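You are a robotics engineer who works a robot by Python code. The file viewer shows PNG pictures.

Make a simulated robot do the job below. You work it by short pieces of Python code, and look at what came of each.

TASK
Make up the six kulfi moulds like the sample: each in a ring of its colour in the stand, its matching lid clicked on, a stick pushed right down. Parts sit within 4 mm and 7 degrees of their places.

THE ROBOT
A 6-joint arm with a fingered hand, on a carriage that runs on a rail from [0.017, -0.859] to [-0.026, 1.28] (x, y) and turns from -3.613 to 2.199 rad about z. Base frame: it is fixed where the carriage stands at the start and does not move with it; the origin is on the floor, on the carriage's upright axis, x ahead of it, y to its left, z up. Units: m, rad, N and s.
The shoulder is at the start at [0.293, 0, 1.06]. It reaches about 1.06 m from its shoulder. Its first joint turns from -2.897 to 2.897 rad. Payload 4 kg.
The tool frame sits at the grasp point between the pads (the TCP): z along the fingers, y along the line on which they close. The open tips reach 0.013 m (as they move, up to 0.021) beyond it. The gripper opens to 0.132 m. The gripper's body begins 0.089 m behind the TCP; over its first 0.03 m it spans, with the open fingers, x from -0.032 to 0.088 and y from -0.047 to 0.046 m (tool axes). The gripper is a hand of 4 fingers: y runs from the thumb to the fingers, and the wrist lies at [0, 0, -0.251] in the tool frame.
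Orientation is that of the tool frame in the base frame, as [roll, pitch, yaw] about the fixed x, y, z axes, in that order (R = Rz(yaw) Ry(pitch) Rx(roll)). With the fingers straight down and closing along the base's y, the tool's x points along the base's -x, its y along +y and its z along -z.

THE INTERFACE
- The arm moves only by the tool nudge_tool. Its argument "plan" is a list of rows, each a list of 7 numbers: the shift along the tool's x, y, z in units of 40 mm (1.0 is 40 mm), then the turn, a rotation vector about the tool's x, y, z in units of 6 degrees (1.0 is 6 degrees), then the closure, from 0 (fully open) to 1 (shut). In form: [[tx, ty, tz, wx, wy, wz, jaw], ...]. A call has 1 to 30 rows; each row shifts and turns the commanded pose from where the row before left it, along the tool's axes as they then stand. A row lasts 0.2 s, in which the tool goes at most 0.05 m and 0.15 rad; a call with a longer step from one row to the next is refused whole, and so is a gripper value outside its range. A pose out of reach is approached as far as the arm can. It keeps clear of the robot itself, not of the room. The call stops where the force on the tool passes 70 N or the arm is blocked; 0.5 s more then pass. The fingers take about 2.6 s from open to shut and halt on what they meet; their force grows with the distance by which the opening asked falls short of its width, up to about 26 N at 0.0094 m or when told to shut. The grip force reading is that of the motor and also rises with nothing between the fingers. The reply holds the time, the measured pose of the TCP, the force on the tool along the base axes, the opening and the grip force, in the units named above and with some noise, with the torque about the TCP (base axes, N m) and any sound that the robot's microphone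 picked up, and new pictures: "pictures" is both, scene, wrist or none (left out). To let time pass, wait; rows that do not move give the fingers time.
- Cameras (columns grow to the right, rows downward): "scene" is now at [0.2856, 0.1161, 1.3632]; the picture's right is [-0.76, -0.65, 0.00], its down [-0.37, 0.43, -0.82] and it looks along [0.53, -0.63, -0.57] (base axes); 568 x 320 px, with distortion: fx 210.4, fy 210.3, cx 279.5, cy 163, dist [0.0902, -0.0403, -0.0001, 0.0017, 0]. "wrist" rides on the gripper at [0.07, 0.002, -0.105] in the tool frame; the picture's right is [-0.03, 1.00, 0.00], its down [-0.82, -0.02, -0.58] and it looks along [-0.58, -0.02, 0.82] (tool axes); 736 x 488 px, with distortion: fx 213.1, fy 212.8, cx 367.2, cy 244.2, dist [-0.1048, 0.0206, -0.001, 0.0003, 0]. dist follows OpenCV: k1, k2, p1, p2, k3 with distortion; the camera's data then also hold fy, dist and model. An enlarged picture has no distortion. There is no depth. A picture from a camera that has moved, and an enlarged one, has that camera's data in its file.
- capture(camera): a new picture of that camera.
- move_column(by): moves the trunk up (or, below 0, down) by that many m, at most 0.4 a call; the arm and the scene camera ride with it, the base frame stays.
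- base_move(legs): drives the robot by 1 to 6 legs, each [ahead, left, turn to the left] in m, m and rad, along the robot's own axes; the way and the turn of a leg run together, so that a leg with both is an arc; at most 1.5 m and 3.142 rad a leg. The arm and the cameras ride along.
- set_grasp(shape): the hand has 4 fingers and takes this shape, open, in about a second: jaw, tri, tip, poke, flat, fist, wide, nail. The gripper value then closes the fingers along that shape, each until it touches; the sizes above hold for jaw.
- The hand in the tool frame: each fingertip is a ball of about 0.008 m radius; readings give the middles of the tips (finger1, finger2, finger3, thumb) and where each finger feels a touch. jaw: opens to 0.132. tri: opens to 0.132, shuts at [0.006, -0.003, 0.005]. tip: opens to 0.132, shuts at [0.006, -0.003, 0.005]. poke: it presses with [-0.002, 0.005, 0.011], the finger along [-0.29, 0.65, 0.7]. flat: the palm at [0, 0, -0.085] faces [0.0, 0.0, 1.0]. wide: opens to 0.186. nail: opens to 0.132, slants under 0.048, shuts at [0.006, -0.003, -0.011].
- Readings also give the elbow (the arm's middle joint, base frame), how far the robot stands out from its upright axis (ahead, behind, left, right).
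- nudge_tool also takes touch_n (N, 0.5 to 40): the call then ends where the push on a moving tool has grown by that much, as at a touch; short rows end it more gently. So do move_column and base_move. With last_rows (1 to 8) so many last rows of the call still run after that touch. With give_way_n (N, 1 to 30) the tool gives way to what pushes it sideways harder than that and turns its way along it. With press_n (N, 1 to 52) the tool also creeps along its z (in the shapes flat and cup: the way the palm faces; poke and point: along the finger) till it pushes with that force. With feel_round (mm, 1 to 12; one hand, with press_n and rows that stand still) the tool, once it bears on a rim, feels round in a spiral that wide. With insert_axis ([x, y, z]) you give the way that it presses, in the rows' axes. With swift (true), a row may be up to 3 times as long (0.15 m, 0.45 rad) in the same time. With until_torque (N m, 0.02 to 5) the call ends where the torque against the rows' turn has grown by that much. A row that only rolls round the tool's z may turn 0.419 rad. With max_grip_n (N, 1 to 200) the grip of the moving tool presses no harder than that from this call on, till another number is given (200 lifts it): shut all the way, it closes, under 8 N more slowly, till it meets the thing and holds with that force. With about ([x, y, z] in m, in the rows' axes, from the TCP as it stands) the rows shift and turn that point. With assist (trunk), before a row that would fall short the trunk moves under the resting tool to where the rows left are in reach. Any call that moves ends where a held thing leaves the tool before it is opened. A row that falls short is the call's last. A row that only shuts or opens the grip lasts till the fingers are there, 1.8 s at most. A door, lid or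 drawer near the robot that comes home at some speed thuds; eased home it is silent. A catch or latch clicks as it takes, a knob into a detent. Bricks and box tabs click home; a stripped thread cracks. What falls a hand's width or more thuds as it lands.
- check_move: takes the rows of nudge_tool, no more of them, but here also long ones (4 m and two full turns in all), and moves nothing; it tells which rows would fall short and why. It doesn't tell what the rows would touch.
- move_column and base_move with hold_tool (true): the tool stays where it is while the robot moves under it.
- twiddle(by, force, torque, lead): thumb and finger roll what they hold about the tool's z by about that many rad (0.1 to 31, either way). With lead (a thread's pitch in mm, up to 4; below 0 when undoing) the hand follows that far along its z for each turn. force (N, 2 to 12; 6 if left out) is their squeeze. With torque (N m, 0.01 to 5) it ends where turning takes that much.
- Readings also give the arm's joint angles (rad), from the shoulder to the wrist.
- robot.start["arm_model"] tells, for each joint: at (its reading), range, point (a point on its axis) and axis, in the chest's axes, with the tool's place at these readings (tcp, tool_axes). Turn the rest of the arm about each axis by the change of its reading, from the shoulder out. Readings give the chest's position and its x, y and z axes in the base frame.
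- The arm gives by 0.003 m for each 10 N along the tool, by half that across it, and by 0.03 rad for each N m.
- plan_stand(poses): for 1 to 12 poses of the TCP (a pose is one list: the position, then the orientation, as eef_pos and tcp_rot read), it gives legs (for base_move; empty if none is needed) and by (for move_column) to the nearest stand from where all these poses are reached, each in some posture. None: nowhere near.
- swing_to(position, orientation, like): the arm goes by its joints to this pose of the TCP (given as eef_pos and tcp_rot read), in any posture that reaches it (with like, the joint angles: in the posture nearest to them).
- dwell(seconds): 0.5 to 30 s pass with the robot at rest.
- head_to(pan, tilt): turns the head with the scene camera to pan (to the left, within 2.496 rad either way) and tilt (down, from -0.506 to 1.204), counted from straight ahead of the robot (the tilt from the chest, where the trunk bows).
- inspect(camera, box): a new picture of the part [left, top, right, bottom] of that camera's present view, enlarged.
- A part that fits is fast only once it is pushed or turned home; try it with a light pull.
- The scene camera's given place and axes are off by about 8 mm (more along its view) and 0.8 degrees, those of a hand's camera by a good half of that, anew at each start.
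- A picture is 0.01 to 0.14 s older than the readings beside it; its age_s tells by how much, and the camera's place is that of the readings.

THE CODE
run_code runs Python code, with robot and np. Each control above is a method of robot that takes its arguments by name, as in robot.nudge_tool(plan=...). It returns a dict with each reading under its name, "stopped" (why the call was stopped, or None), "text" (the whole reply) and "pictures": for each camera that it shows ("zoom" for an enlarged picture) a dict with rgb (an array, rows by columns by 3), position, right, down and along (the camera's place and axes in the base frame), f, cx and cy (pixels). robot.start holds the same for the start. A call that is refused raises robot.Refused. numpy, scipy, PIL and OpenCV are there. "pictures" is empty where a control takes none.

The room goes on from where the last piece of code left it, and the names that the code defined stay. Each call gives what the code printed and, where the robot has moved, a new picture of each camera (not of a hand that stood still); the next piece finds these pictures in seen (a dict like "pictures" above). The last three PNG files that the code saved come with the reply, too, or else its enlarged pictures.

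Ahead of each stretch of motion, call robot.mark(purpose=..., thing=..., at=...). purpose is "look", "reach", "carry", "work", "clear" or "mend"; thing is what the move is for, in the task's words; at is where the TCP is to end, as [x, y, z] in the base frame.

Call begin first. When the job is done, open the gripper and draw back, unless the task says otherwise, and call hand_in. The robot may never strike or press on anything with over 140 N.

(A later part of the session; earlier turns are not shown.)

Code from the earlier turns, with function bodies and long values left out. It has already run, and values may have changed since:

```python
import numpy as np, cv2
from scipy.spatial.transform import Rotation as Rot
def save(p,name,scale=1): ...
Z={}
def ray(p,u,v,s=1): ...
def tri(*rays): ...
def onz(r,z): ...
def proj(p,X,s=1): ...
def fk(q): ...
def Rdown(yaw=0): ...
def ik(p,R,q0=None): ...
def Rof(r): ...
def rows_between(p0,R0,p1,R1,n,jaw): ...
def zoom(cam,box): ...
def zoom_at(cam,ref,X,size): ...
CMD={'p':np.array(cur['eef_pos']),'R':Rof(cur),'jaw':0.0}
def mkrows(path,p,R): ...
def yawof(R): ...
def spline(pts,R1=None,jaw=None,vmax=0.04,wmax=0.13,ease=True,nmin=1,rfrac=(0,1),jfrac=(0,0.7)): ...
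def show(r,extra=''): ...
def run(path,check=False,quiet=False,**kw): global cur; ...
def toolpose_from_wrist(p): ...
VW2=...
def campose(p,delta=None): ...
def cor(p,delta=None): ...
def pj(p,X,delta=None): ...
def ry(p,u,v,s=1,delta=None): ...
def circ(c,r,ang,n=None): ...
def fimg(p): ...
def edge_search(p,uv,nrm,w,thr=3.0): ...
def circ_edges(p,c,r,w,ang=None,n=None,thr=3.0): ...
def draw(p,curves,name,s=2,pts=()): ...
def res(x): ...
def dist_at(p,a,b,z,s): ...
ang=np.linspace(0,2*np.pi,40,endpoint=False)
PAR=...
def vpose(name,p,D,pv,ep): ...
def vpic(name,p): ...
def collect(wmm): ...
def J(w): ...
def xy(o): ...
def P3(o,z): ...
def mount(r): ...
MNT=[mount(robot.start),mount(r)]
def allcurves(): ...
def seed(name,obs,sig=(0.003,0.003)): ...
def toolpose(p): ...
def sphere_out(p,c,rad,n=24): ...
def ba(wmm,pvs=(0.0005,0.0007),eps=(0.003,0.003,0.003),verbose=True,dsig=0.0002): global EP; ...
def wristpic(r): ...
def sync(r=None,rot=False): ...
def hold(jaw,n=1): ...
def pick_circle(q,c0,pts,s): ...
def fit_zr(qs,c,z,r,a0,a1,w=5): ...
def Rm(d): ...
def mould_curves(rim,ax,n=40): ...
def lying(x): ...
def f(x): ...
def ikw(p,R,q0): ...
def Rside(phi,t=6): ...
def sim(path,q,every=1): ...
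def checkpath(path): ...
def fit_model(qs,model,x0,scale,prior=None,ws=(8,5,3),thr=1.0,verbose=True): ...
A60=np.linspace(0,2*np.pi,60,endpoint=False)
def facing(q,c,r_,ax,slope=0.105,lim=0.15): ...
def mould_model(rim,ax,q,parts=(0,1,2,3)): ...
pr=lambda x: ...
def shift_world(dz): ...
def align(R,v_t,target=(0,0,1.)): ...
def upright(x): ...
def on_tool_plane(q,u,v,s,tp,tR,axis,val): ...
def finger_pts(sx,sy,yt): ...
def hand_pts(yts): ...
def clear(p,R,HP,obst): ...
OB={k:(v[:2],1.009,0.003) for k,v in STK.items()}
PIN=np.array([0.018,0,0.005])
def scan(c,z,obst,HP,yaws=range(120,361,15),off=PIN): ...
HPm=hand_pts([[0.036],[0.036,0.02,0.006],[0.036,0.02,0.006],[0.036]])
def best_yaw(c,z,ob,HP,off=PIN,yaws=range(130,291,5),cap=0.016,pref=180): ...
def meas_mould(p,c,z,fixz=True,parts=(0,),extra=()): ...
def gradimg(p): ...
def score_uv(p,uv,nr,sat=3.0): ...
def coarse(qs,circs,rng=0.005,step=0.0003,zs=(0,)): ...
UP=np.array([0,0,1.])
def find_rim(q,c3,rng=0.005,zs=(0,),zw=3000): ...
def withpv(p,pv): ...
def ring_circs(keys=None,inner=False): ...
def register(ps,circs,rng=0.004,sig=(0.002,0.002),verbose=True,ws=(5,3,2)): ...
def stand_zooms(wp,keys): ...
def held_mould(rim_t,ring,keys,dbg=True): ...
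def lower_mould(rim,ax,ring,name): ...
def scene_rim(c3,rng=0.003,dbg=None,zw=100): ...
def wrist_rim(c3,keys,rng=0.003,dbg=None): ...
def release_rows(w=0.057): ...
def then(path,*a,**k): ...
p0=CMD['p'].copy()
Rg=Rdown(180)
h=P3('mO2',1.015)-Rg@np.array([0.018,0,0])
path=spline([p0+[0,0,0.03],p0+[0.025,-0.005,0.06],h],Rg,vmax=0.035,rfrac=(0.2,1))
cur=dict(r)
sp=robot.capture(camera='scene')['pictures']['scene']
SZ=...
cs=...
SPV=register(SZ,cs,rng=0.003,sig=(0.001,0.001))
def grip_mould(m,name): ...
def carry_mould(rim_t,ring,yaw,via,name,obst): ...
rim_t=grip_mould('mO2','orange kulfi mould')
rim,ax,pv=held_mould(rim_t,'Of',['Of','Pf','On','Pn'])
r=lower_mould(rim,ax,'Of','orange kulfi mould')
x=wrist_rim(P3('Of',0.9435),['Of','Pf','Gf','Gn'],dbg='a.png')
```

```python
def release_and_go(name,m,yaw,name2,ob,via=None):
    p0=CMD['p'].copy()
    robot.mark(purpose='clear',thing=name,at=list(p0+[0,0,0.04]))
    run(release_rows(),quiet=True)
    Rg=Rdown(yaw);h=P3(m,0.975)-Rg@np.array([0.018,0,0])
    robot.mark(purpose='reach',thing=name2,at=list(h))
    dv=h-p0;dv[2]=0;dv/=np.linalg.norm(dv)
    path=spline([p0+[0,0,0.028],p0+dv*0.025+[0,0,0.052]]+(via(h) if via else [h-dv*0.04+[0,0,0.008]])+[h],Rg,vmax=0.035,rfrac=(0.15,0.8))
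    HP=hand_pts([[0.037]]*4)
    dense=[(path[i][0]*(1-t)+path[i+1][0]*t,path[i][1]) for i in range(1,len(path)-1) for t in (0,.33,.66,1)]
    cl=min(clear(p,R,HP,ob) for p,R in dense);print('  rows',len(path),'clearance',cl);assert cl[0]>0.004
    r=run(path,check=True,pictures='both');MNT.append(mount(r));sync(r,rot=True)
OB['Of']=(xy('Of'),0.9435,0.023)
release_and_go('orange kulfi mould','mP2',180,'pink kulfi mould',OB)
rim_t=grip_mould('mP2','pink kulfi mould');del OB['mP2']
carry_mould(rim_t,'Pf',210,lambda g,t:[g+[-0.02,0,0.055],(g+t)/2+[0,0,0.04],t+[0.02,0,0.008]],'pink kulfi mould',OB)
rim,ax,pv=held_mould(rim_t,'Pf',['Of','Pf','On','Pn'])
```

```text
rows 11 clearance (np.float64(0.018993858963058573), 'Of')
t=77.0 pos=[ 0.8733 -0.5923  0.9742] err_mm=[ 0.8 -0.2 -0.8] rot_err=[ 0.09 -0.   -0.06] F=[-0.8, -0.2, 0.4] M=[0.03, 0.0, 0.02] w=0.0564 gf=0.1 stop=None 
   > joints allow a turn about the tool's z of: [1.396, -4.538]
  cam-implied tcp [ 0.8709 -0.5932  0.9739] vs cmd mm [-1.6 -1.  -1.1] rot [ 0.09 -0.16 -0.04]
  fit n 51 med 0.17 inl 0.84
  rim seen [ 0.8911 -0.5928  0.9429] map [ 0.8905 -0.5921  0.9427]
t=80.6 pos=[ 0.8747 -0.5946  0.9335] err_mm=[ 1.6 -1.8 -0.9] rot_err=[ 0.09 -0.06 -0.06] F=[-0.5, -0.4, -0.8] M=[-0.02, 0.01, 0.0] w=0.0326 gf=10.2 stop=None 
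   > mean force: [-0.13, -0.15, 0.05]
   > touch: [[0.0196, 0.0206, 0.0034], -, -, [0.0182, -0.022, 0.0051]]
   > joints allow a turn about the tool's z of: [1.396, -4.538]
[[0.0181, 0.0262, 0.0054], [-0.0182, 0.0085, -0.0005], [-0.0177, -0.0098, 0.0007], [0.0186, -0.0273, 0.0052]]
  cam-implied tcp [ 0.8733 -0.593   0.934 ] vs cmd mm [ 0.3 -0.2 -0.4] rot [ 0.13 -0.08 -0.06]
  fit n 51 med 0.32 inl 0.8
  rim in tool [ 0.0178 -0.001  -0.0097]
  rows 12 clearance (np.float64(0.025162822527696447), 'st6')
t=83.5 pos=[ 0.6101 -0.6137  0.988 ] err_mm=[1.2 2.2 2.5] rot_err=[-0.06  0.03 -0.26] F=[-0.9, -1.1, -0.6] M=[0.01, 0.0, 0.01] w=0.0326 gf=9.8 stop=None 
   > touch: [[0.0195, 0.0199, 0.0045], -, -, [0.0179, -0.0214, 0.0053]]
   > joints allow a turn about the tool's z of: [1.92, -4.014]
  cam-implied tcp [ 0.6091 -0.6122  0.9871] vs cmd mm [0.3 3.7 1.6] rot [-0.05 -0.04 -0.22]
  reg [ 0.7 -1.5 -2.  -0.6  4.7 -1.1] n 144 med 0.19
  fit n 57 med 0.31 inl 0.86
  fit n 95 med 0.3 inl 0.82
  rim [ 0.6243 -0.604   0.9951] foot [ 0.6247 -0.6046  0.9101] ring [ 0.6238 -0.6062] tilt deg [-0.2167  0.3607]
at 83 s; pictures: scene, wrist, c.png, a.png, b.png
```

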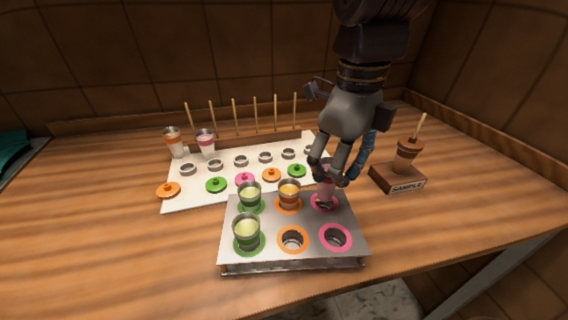

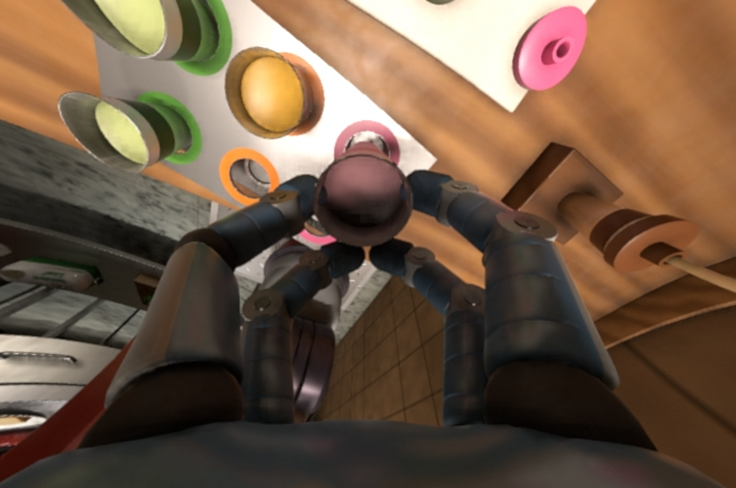

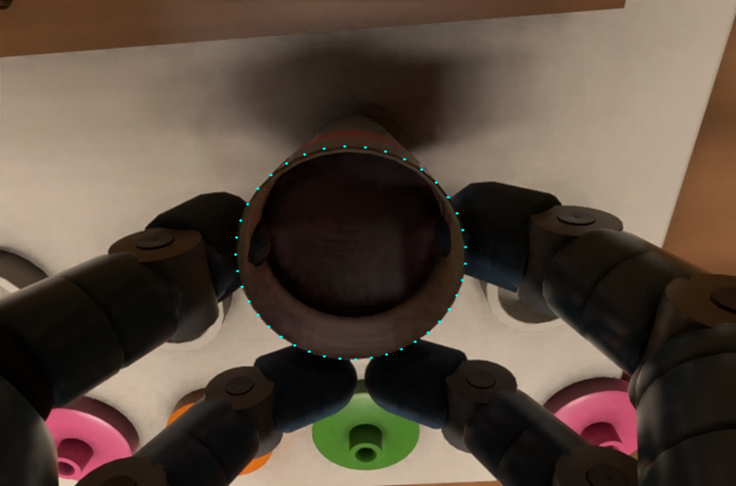

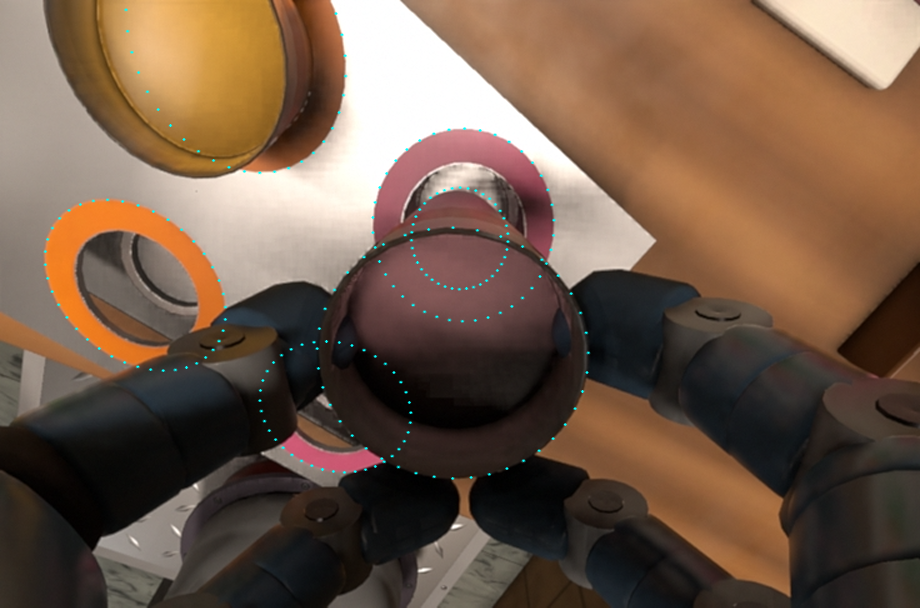

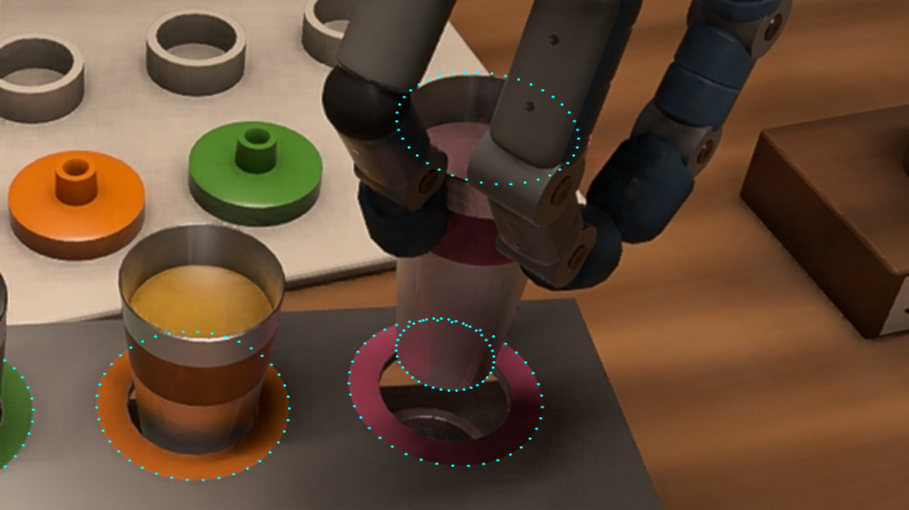

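```python
def lower_mould(rim,ax,ring,name,gain=0.65):
    p0,R0=CMD['p'].copy(),CMD['R']
    R1=align(R0,R0.T@ax);off=R1@R0.T@(rim-p0)
    g=P3(ring,0.9435)-off;g[:2]-=(1-gain)*(xy(ring)-rim[:2])
    robot.mark(purpose='carry',thing=name,at=list(g))
    path=spline([np.r_[g[:2],p0[2]-0.010],g-[0,0,0.002]],R1,vmax=0.006,ease=False,rfrac=(0,0.25))
    r=run(path,touch_n=2.5,pictures='both');wp=sync(r,rot=True)
    print('  rim z by arm',(CMD['p']+off)[2])
    return r
r=lower_mould(rim,ax,'Pf','pink kulfi mould')
x=wrist_rim(P3('Pf',0.9435),['Of','Pf','On','Pn'],dbg='a.png');print(x,xy('Pf'))
```

```text
t=86.4 pos=[ 0.6078 -0.6181  0.9363] err_mm=[-0.9 -4.5  2.8] rot_err=[-0.31 -0.12  0.41] F=[0.5, -0.5, 0.5] M=[-0.01, 0.0, 0.03] w=0.0326 gf=10.1 stop=stopped in row 9: the force on the tool changed by as much as was asked; the commanded pose now lies on the row's line, as far along as the tool got 
   > touch: [[0.0187, 0.0207, 0.004], -, -, [0.0175, -0.022, 0.0048]]
   > joints allow a turn about the tool's z of: [1.92, -4.014]
   > stopped in row 9: the force on the tool changed by as much as was asked; the commanded pose now lies on the row's line, as far along as the tool got
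  cam-implied tcp [ 0.608  -0.6171  0.9353] vs cmd mm [-0.7 -3.5  1.8] rot [-0.36 -0.19  0.47]
  rim z by arm 0.943291950450477
  reg [-0.2 -0.2 -1.  -1.1  2.3 -0. ] n 165 med 0.24
  fit n 56 med 0.4 inl 0.88
[ 0.6225 -0.6077  0.9443] [ 0.6238 -0.6062]
at 86 s; pictures: scene, wrist, a.png
```

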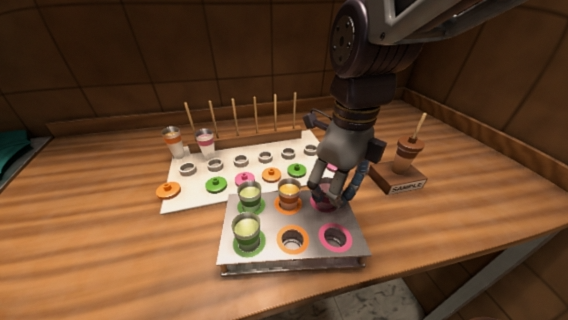

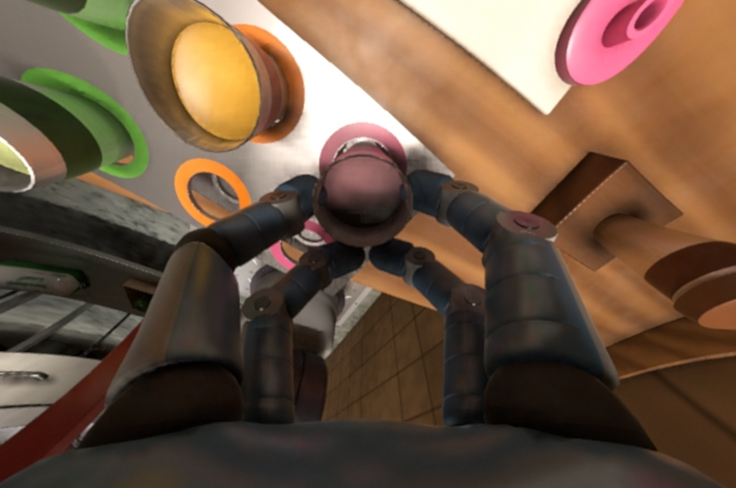

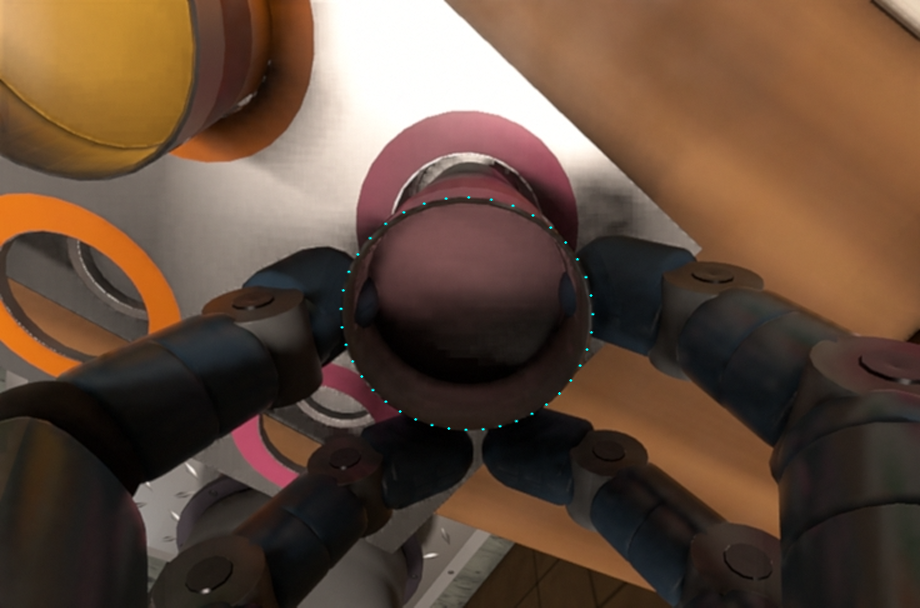

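```python
OB['Pf']=(xy('Pf'),0.9435,0.023)
ob={k:v for k,v in OB.items() if k!='mO1'};print(scan(xy('mO1'),0.9292,ob,HPm,range(130,185,5)))
release_and_go('pink kulfi mould','mO1',150,'orange kulfi mould',OB,via=lambda h:[(0.76,-0.40,1.0),h+[-0.045,-0.008,0.01]])
rim_t=grip_mould('mO1','orange kulfi mould');del OB['mO1']
carry_mould(rim_t,'On',210,lambda g,t:[g+[-0.025,0,0.065],(0.75,-0.365,1.04),(0.62,-0.47,1.045),t+[0.008,0.008,0.045]],'orange kulfi mould',OB)
rim,ax,pv=held_mould(rim_t,'On',['Of','Pf','On','Pn','Gn','Gf'])
```

```text
130:14 135:14 140:14 145:14 150:12 155:11 160:10 165:11 170:12 175:8 180:4
  rows 17 clearance (np.float64(0.02043946610167734), 'Pf')
t=92.2 pos=[ 0.9036 -0.2718  0.9761] err_mm=[ 5.1 -1.7  1.1] rot_err=[ 0.02  0.45 -0.42] F=[0.0, 0.7, 0.0] M=[0.01, 0.03, 0.0] w=0.0569 gf=0.1 stop=None 
   > joints allow a turn about the tool's z of: [0.349, -5.585]
  cam-implied tcp [ 0.9018 -0.2727  0.9739] vs cmd mm [ 3.3 -2.6 -1.1] rot [ 0.01  0.25 -0.24]
  fit n 50 med 0.36 inl 0.78
  rim seen [ 0.9138 -0.2796  0.9419] map [ 0.9141 -0.2791  0.9425]
t=96.2 pos=[ 0.8991 -0.2695  0.9347] err_mm=[0.9 1.1 1.3] rot_err=[ 0.02  0.45 -0.42] F=[0.7, 0.2, 0.6] M=[0.01, 0.0, 0.01] w=0.0355 gf=10.1 stop=None 
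   > mean force: [0.01, 0.2, -0.16]
   > touch: [[0.0188, 0.0199, 0.0036], -, -, [0.0189, -0.0221, 0.0036]]
   > joints allow a turn about the tool's z of: [0.349, -5.585]
[[0.0178, 0.0263, 0.0052], [-0.0182, 0.0128, 0.0014], [-0.0175, -0.0116, 0.0014], [0.0184, -0.0274, 0.0049]]
  cam-implied tcp [ 0.8986 -0.2696  0.9332] vs cmd mm [ 0.4  1.  -0.3] rot [ 0.14  0.28 -0.26]
  fit n 52 med 0.34 inl 0.88
  rim in tool [ 0.0191 -0.0011 -0.01  ]
Traceback (most recent call last):
  File "code54", line 4, in <module>
    rim_t=grip_mould('mO1','orange kulfi mould');del OB['mO1']
  File "code50", line 17, in grip_mould
    assert r['grip_force']>7 and 0.026<r['width']<0.034 and abs(rim_t[0]-0.018)<0.004
           ^^^^^^^^^^^^^^^^^^^^^^^^^^^^^^^^^^^^^^^^^^^^^^^^^^^^^^^^^^^^^^^^^^^^^^^^^^
AssertionError
at 96 s; pictures: scene, wrist, c.png
```

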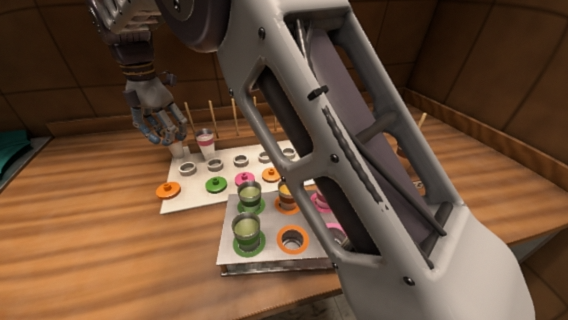

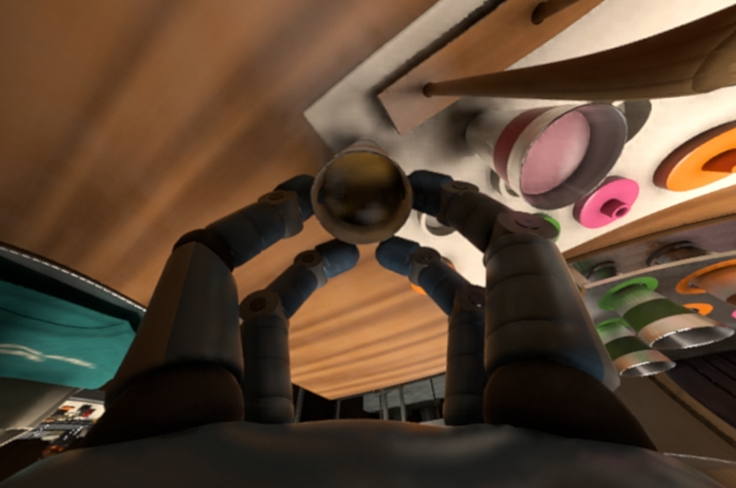

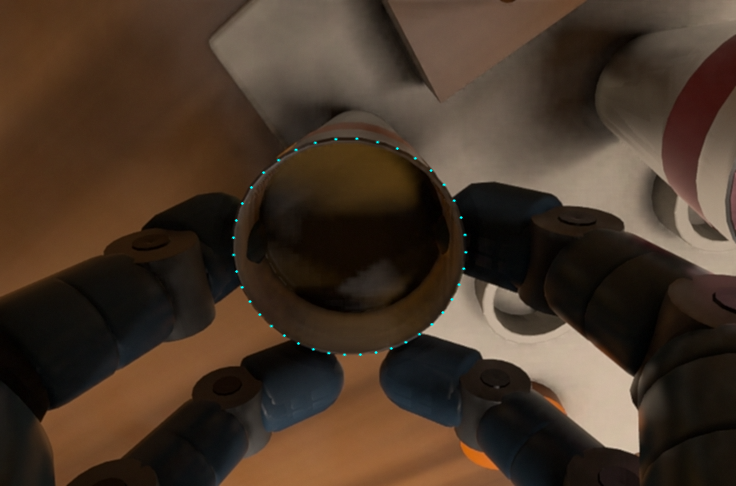

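```python
def sync(r=None,rot=False,gain=1.0):
    r=r or cur
    p=wristpic(r)
    tp,tR=toolpose(p);e=(tp-CMD['p'])*1000;rv=Rot.from_matrix(tR@CMD['R'].T).as_rotvec()
    print('  cam-implied tcp',tp,'vs cmd mm',np.round(e,1),'rot',np.round(np.degrees(rv),2))
    CMD['p']=CMD['p']+gain*(tp-CMD['p'])
    if rot: CMD['R']=Rot.from_rotvec(0.25*rv).as_matrix()@CMD['R']
    return p
MR=np.mean([m[1] for m in MNT],0);U,_,Vt=np.linalg.svd(MR);MR=U@Vt
print(np.mean([m[0] for m in MNT],0),np.std([m[0] for m in MNT],0))
rim_t=np.array([0.0191,-0.0011,-0.0095]);del OB['mO1']
carry_mould(rim_t,'On',210,lambda g,t:[g+[-0.025,0,0.065],(0.75,-0.365,1.04),(0.62,-0.47,1.045),t+[0.008,0.008,0.045]],'orange kulfi mould',OB)
rim,ax,pv=held_mould(rim_t,'On',['Of','Pf','On','Pn','Gn','Gf'])
```

```text
[ 0.0688  0.0019 -0.1041] [0.0008 0.0011 0.0008]
  rows 19 clearance (np.float64(0.021748720026247316), 'mP1')
t=100.4 pos=[ 0.5421 -0.5298  0.9835] err_mm=[ 1.1 -0.  -2.2] rot_err=[-0.07 -0.17  0.25] F=[0.0, -0.7, -0.4] M=[0.0, 0.0, -0.02] w=0.0355 gf=10.1 stop=None 
   > touch: [[0.0178, 0.0205, 0.0042], -, -, [0.0195, -0.022, 0.0043]]
   > joints allow a turn about the tool's z of: [1.571, -4.363]
  cam-implied tcp [ 0.5421 -0.53    0.9828] vs cmd mm [ 1.1 -0.2 -2.9] rot [-0.06 -0.19  0.12]
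  reg [-0.4  0.2 -0.3 -3.2  2.1  0.8] n 239 med 0.27
  fit n 47 med 0.39 inl 0.81
  fit n 87 med 0.3 inl 0.84
  rim [ 0.5568 -0.5198  0.9925] foot [ 0.5594 -0.5212  0.9075] ring [ 0.557  -0.5193] tilt deg [-1.711   0.9481]
at 100 s; pictures: scene, wrist, a.png, b.png
```

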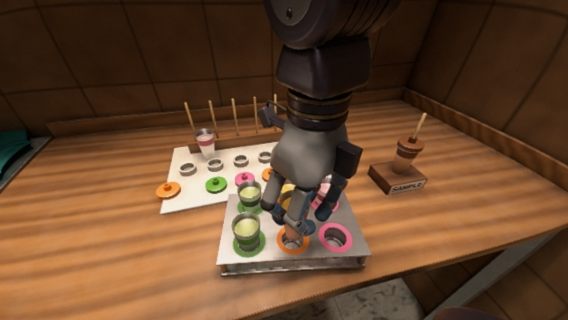

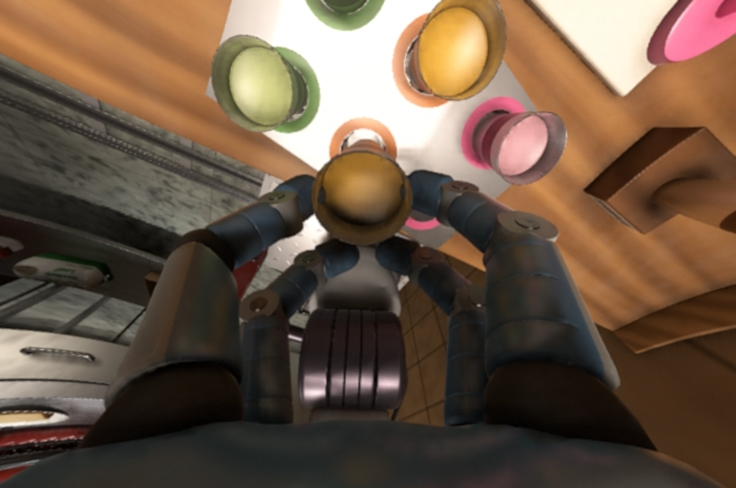

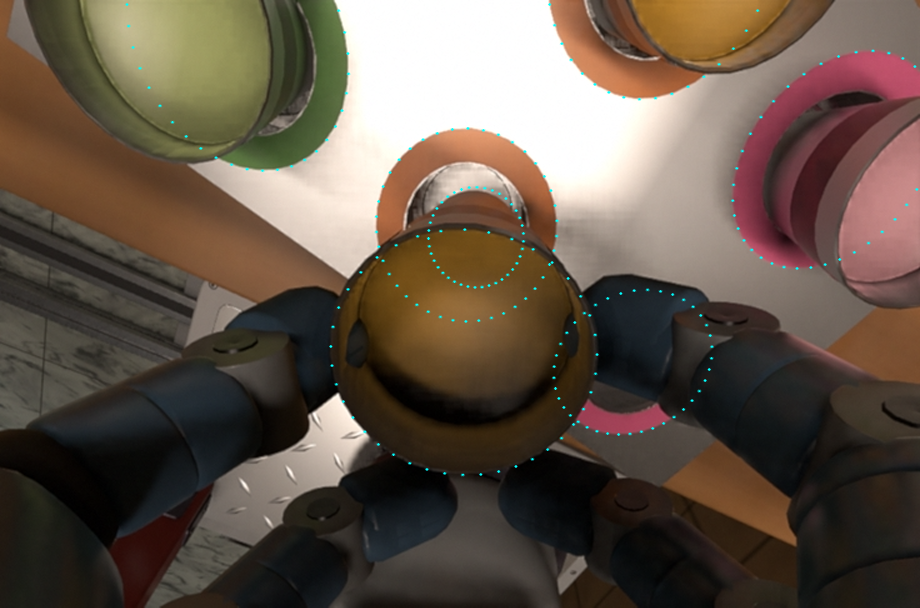

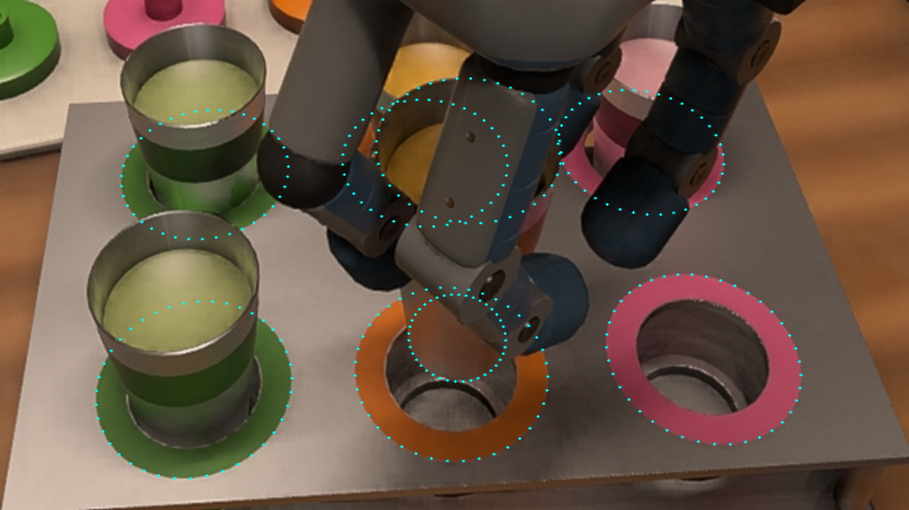

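```python
r=lower_mould(rim,ax,'On','orange kulfi mould');print(r['joint angles'])
x=wrist_rim(P3('On',0.9435),['On','Pn','Gn','Pf','Of'],dbg='a.png');print(x,xy('On'))
```

```text
t=102.8 pos=[ 0.5419 -0.5318  0.9364] err_mm=[-0.1 -2.3  4.3] rot_err=[-0.08  0.02  0.09] F=[0.4, 0.3, -0.6] M=[-0.02, 0.02, 0.0] w=0.0355 gf=10.4 stop=None 
   > touch: [[0.0182, 0.0197, 0.004], -, -, [0.0192, -0.0222, 0.0037]]
   > joints allow a turn about the tool's z of: [1.571, -4.363]
  cam-implied tcp [ 0.5415 -0.5317  0.935 ] vs cmd mm [-0.4 -2.2  2.9] rot [-0.03  0.01  0.16]
  rim z by arm 0.944397627617181
[-0.4, -0.34, 0.0, 2.473, 0.028, 1.028, 1.412]
  reg [-0.6  1.1 -0.5 -2.7 -0.2  0.2] n 250 med 0.25
  fit n 53 med 0.41 inl 0.75
[ 0.5575 -0.5202  0.9451] [ 0.557  -0.5193]
at 103 s; pictures: scene, wrist, a.png
```

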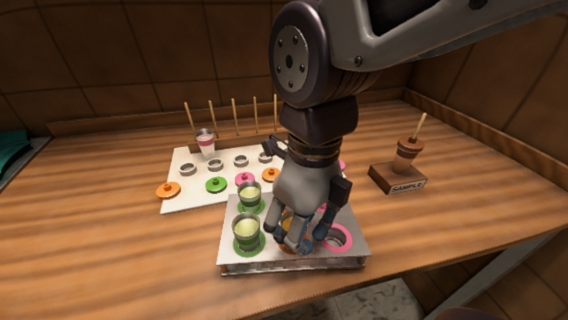

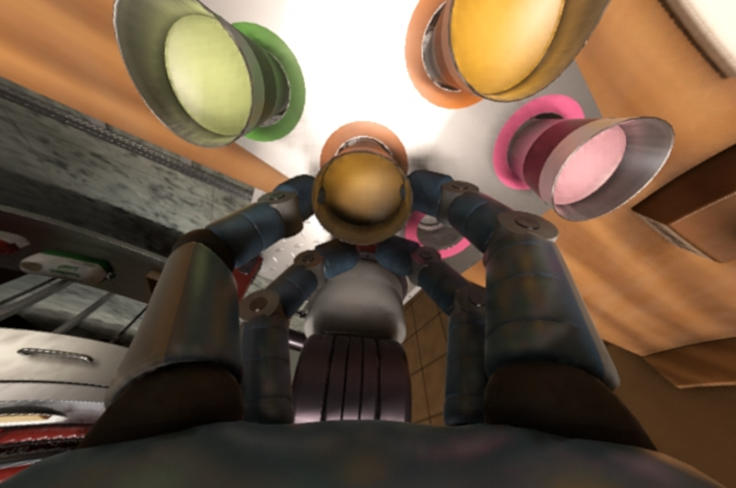

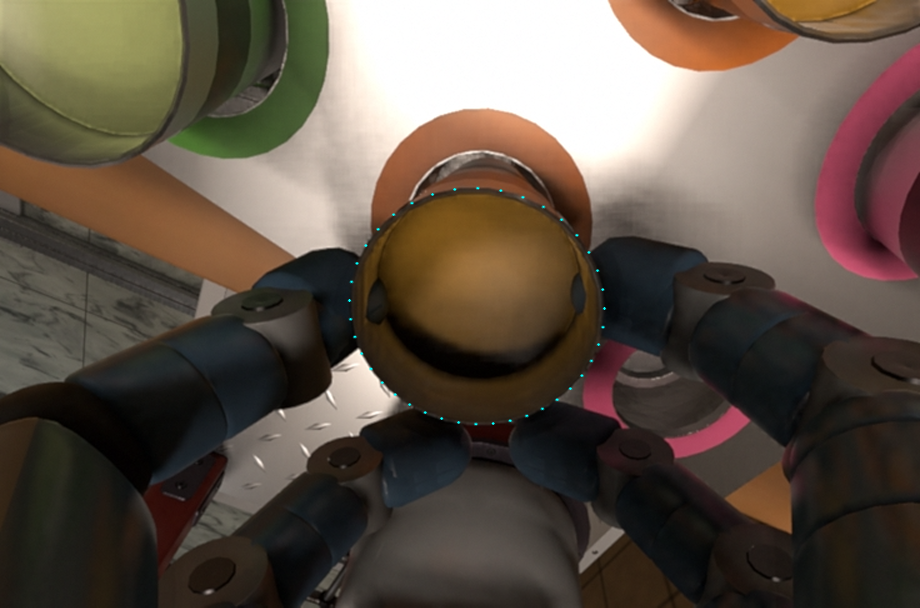

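```python
import inspect as _i
OB['On']=(xy('On'),0.9435,0.023)
def grip_mould(m,name):
    wp=wristpic(cur);c3=P3(m,PAR[m+'.z'])
    wz=zoom_at('wrist',cor(wp),c3,0.11)
    x=find_rim(wz,c3,rng=0.005,zs=(-0.001,0,0.001),zw=300);print('  rim seen',x,'map',c3)
    assert np.linalg.norm(x-c3)<0.004
    Rg=Rdown(round(yawof(CMD['R'])/5)*5);g=x-[0,0,0.0135]-Rg@PIN
    robot.mark(purpose='reach',thing=name,at=list(g))
    h0=CMD['p'][2]-g[2]
    path=[(g+[0,0,h],Rg,J(0.057)) for h in (h0-0.008,0.018,0.008,0.002,0,0)]
    path+=[(g,Rg,J(w)) for w in (0.049,0.043,0.038,0.031,0.022,0.012,0.012)]
    r=run(path,max_grip_n=10,pictures='both');MNT.append(mount(r));print(r['fingertips'])
    wp=sync(r,rot=True);tp,tR=toolpose(wp)
    wz=zoom('wrist',[250,100,490,300])
    x=find_rim(wz,tp+tR@np.array([0.018,-0.0004,-0.0088]),rng=0.004,zs=np.arange(-0.003,0.0031,0.001),zw=100)
    rim_t=tR.T@(x-tp);print('  rim in tool',rim_t)
    draw(wz,[circ(x,0.0227,ang)],'c.png',1.0)
    assert r['grip_force']>7 and 0.026<r['width']<0.04 and abs(rim_t[0]-0.018)<0.004
    return rim_t
release_and_go('orange kulfi mould','mP1',180,'pink kulfi mould',OB)
rim_t=grip_mould('mP1','pink kulfi mould');del OB['mP1']
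carry_mould(rim_t,'Pn',210,lambda g,t:[g+[-0.025,-0.005,0.06],(0.73,-0.46,1.04),(0.60,-0.555,1.045),t+[0.008,0.006,0.045]],'pink kulfi mould',OB)
rim,ax,pv=held_mould(rim_t,'Pn',['Of','Pf','On','Pn','Gn'])
```

```text
rows 14 clearance (np.float64(0.019342235444459652), 'On')
t=108.2 pos=[ 0.8663 -0.3615  0.9776] err_mm=[0.4 3.5 2.6] rot_err=[-0.03 -0.06  0.17] F=[-0.7, 1.0, 0.2] M=[0.01, -0.01, 0.02] w=0.0573 gf=0.1 stop=None 
   > joints allow a turn about the tool's z of: [0.873, -4.887]
  cam-implied tcp [ 0.8644 -0.3629  0.9775] vs cmd mm [-1.4  2.1  2.5] rot [-0.07 -0.13  0.18]
  fit n 59 med 0.19 inl 0.88
  rim seen [ 0.8838 -0.366   0.9436] map [ 0.8839 -0.365   0.9424]
t=111.7 pos=[ 0.8671 -0.3647  0.9347] err_mm=[ 1.3  1.3 -0.4] rot_err=[ 0.09 -0.11  0.17] F=[0.2, 0.0, 0.8] M=[-0.01, 0.0, 0.03] w=0.032 gf=10.0 stop=None 
   > mean force: [0.04, -0.01, 0.01]
   > touch: [[0.0181, 0.0199, 0.0037], -, -, [0.0178, -0.0211, 0.0042]]
   > joints allow a turn about the tool's z of: [0.873, -4.887]
[[0.0184, 0.0258, 0.0038], [-0.0178, 0.008, 0.0006], [-0.0185, -0.0087, -0.0005], [0.0184, -0.0267, 0.0042]]
  cam-implied tcp [ 0.8675 -0.3657  0.9339] vs cmd mm [ 1.7  0.3 -1.1] rot [ 0.03 -0.21  0.22]
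  fit n 53 med 0.25 inl 0.85
  rim in tool [ 0.0173 -0.0006 -0.0095]
  rows 18 clearance (np.float64(0.02521889164162339), 'Of')
t=115.6 pos=[ 0.5307 -0.6028  0.9866] err_mm=[ 0.6 -0.4  0.9] rot_err=[0.06 0.3  0.14] F=[0.2, -0.4, -0.4] M=[0.0, -0.01, 0.01] w=0.0318 gf=10.0 stop=None 
   > touch: [[0.0173, 0.0206, 0.0044], -, -, [0.0174, -0.0213, 0.0039]]
   > joints allow a turn about the tool's z of: [1.745, -4.014]
  cam-implied tcp [ 0.5284 -0.6033  0.9845] vs cmd mm [-1.7 -0.8 -1.2] rot [0.15 0.18 0.06]
  reg [ 0.3 -0.4  0.1  0.2  0.2  0.1] n 198 med 0.36
  fit n 53 med 0.41 inl 0.83
  fit n 114 med 0.36 inl 0.88
  rim [ 0.5436 -0.5941  0.9945] foot [ 0.5444 -0.596   0.9095] ring [ 0.5448 -0.5933] tilt deg [-0.5718  1.2397]
at 116 s; pictures: scene, wrist, c.png, a.png, b.png
```

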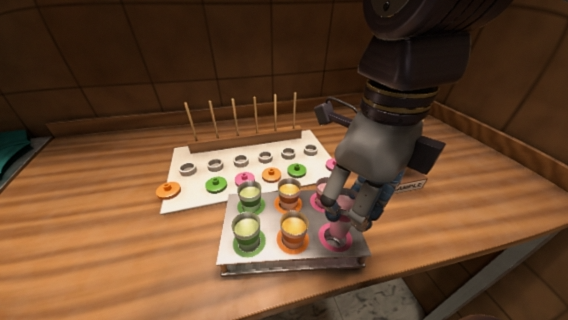

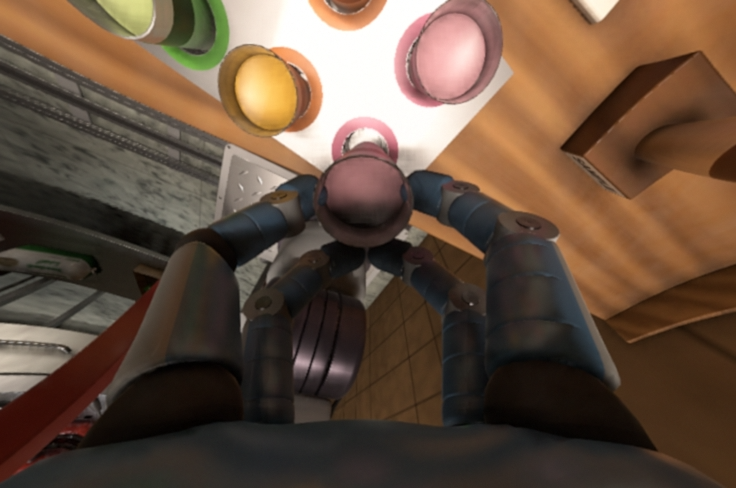

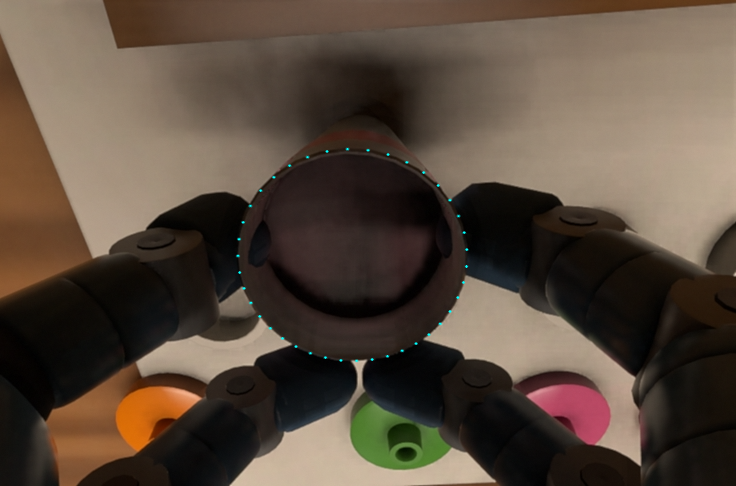

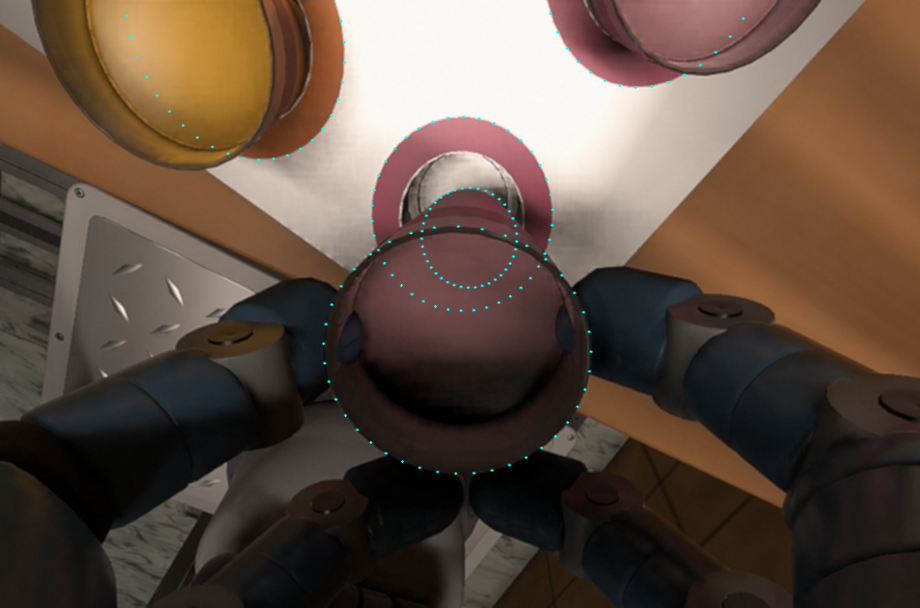

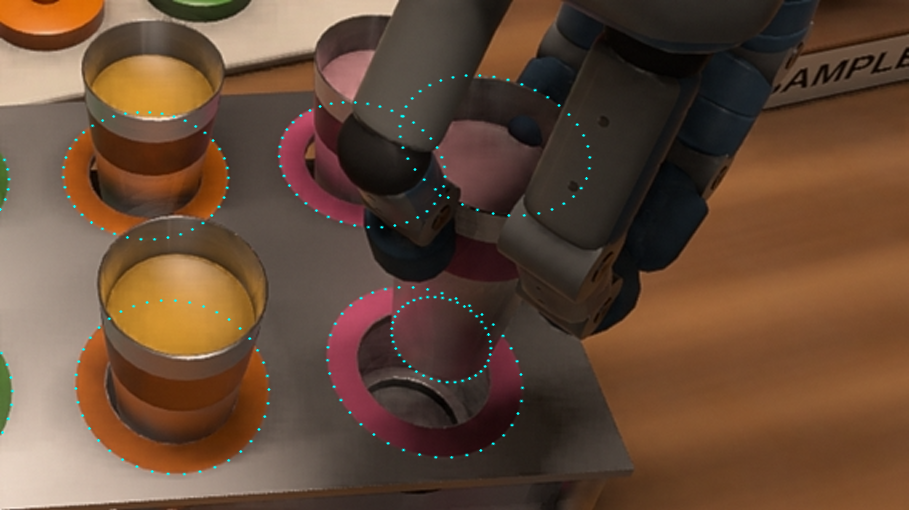

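```python
r=lower_mould(rim,ax,'Pn','pink kulfi mould');print(r['joint angles'])
x=wrist_rim(P3('Pn',0.9435),['On','Pn','Pf','Of'],dbg='a.png');print(x,xy('Pn'))
```

```text
t=118.6 pos=[ 0.5306 -0.602   0.9363] err_mm=[1.5 0.5 4.8] rot_err=[-0.04 -0.17  0.01] F=[0.6, 0.2, -1.2] M=[-0.02, 0.0, -0.02] w=0.0311 gf=10.0 stop=stopped in row 9: the force on the tool changed by as much as was asked; the commanded pose now lies on the row's line, as far along as the tool got 
   > touch: [[0.0185, 0.0208, 0.0052], -, -, [0.0181, -0.0207, 0.0033]]
   > joints allow a turn about the tool's z of: [1.92, -4.014]
   > stopped in row 9: the force on the tool changed by as much as was asked; the commanded pose now lies on the row's line, as far along as the tool got
  cam-implied tcp [ 0.5304 -0.6021  0.9351] vs cmd mm [1.3 0.3 3.6] rot [-0.12 -0.15 -0.01]
  rim z by arm 0.9450635270853313
[-0.091, -0.433, 0.0, 2.534, 0.024, 1.047, 1.108]
  reg [-0.4 -0.5 -0.8  0.4  0.6 -0.1] n 149 med 0.36
  fit n 54 med 0.82 inl 0.61
[ 0.5444 -0.5949  0.9431] [ 0.5448 -0.5933]
at 119 s; pictures: scene, wrist, a.png
```

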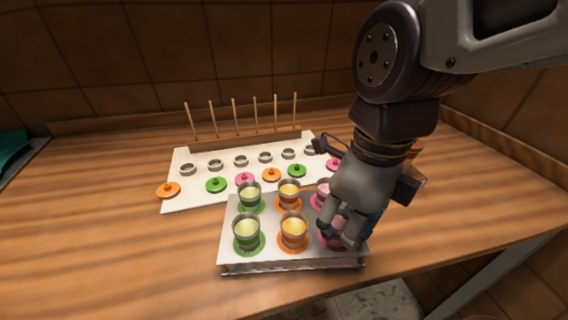

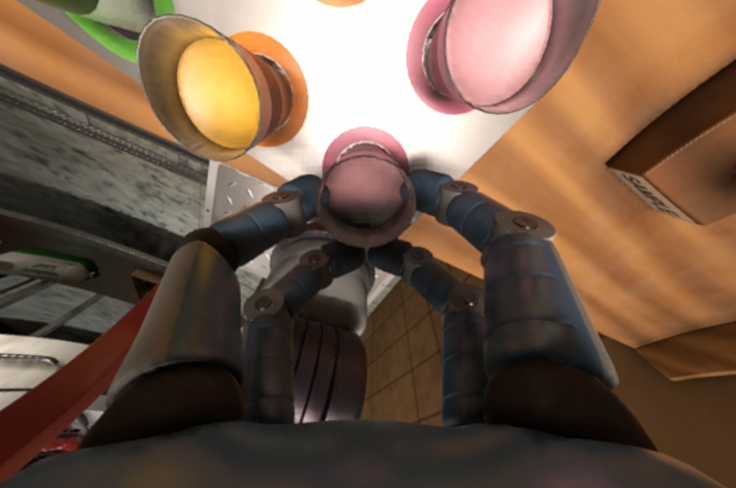

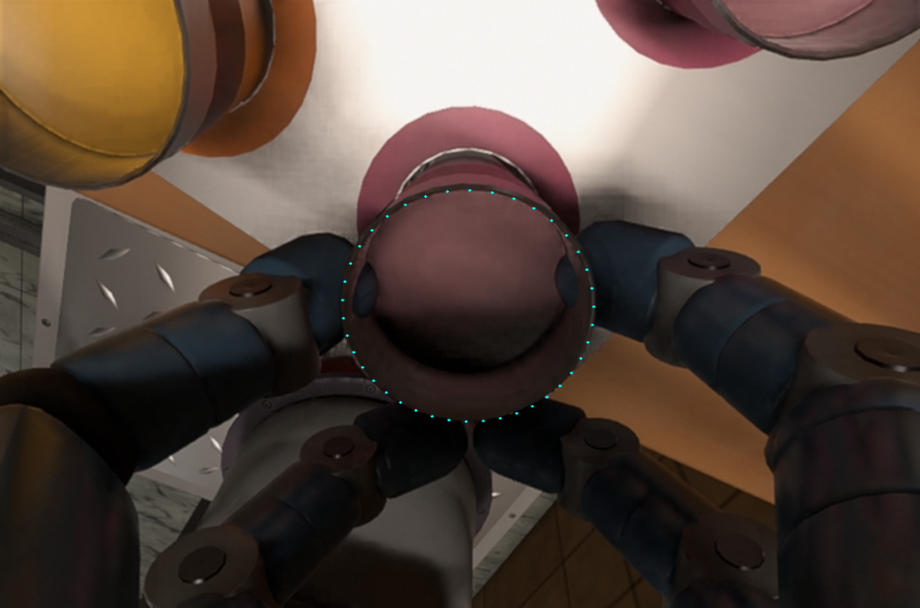

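```python
OB['Pn']=(xy('Pn'),0.9435,0.023)
p0=CMD['p'].copy()
robot.mark(purpose='clear',thing='pink kulfi mould',at=list(p0+[0,0,0.04]))
run(release_rows(),quiet=True)
Rg=Rdown(180);h=P3('lidP2',0.905)-Rg@np.array([0.018,0,0])
robot.mark(purpose='reach',thing='pink lid',at=list(h))
path=spline([p0+[0,0,0.028],p0+[0.025,-0.015,0.05],(0.68,-0.68,0.975),h+[-0.004,0,0.025],h],Rg,jaw=J(0.030),vmax=0.033,rfrac=(0.15,0.8),jfrac=(0.2,0.7))
def pathclear(path,HP,ob,i0=1):
    dense=[(path[i][0]*(1-t)+path[i+1][0]*t,path[i][1]) for i in range(i0,len(path)-1) for t in (0,.33,.66,1)]
    return min(clear(p,R,HP,ob) for p,R in dense)
cl=pathclear(path,hand_pts([[0.037,0.023]]*4),OB);print(len(path),cl);assert cl[0]>0.005
r=run(path,check=True,pictures='both');MNT.append(mount(r));sync(r,rot=True);print(r['fingertips'])
# sample
qs=vpic('S1',Z['s_sample']);qw=vpic('W2',VW2[6])
save(VW2[6],'a.png',1.5)
wz=zoom('wrist',[270,90,470,260]);save(wz,'c.png',1.5)
```

```text
12 (np.float64(0.0137091739432969), 'Pn')
t=123.3 pos=[ 0.7486 -0.702   0.9051] err_mm=[0.5 0.3 0.1] rot_err=[ 0.09 -0.17  0.17] F=[-1.0, -0.2, -0.1] M=[-0.01, 0.04, 0.02] w=0.0303 gf=0.0 stop=None 
   > joints allow a turn about the tool's z of: [1.571, -4.363]
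  cam-implied tcp [ 0.7485 -0.7019  0.9041] vs cmd mm [ 0.4  0.4 -0.9] rot [ 0.03 -0.17  0.21]
[[0.0179, 0.0225, 0.0047], [-0.0179, 0.0233, 0.0046], [-0.0179, -0.0221, 0.0046], [0.0175, -0.0233, 0.005]]
at 123 s; pictures: scene, wrist, a.png, c.png
```

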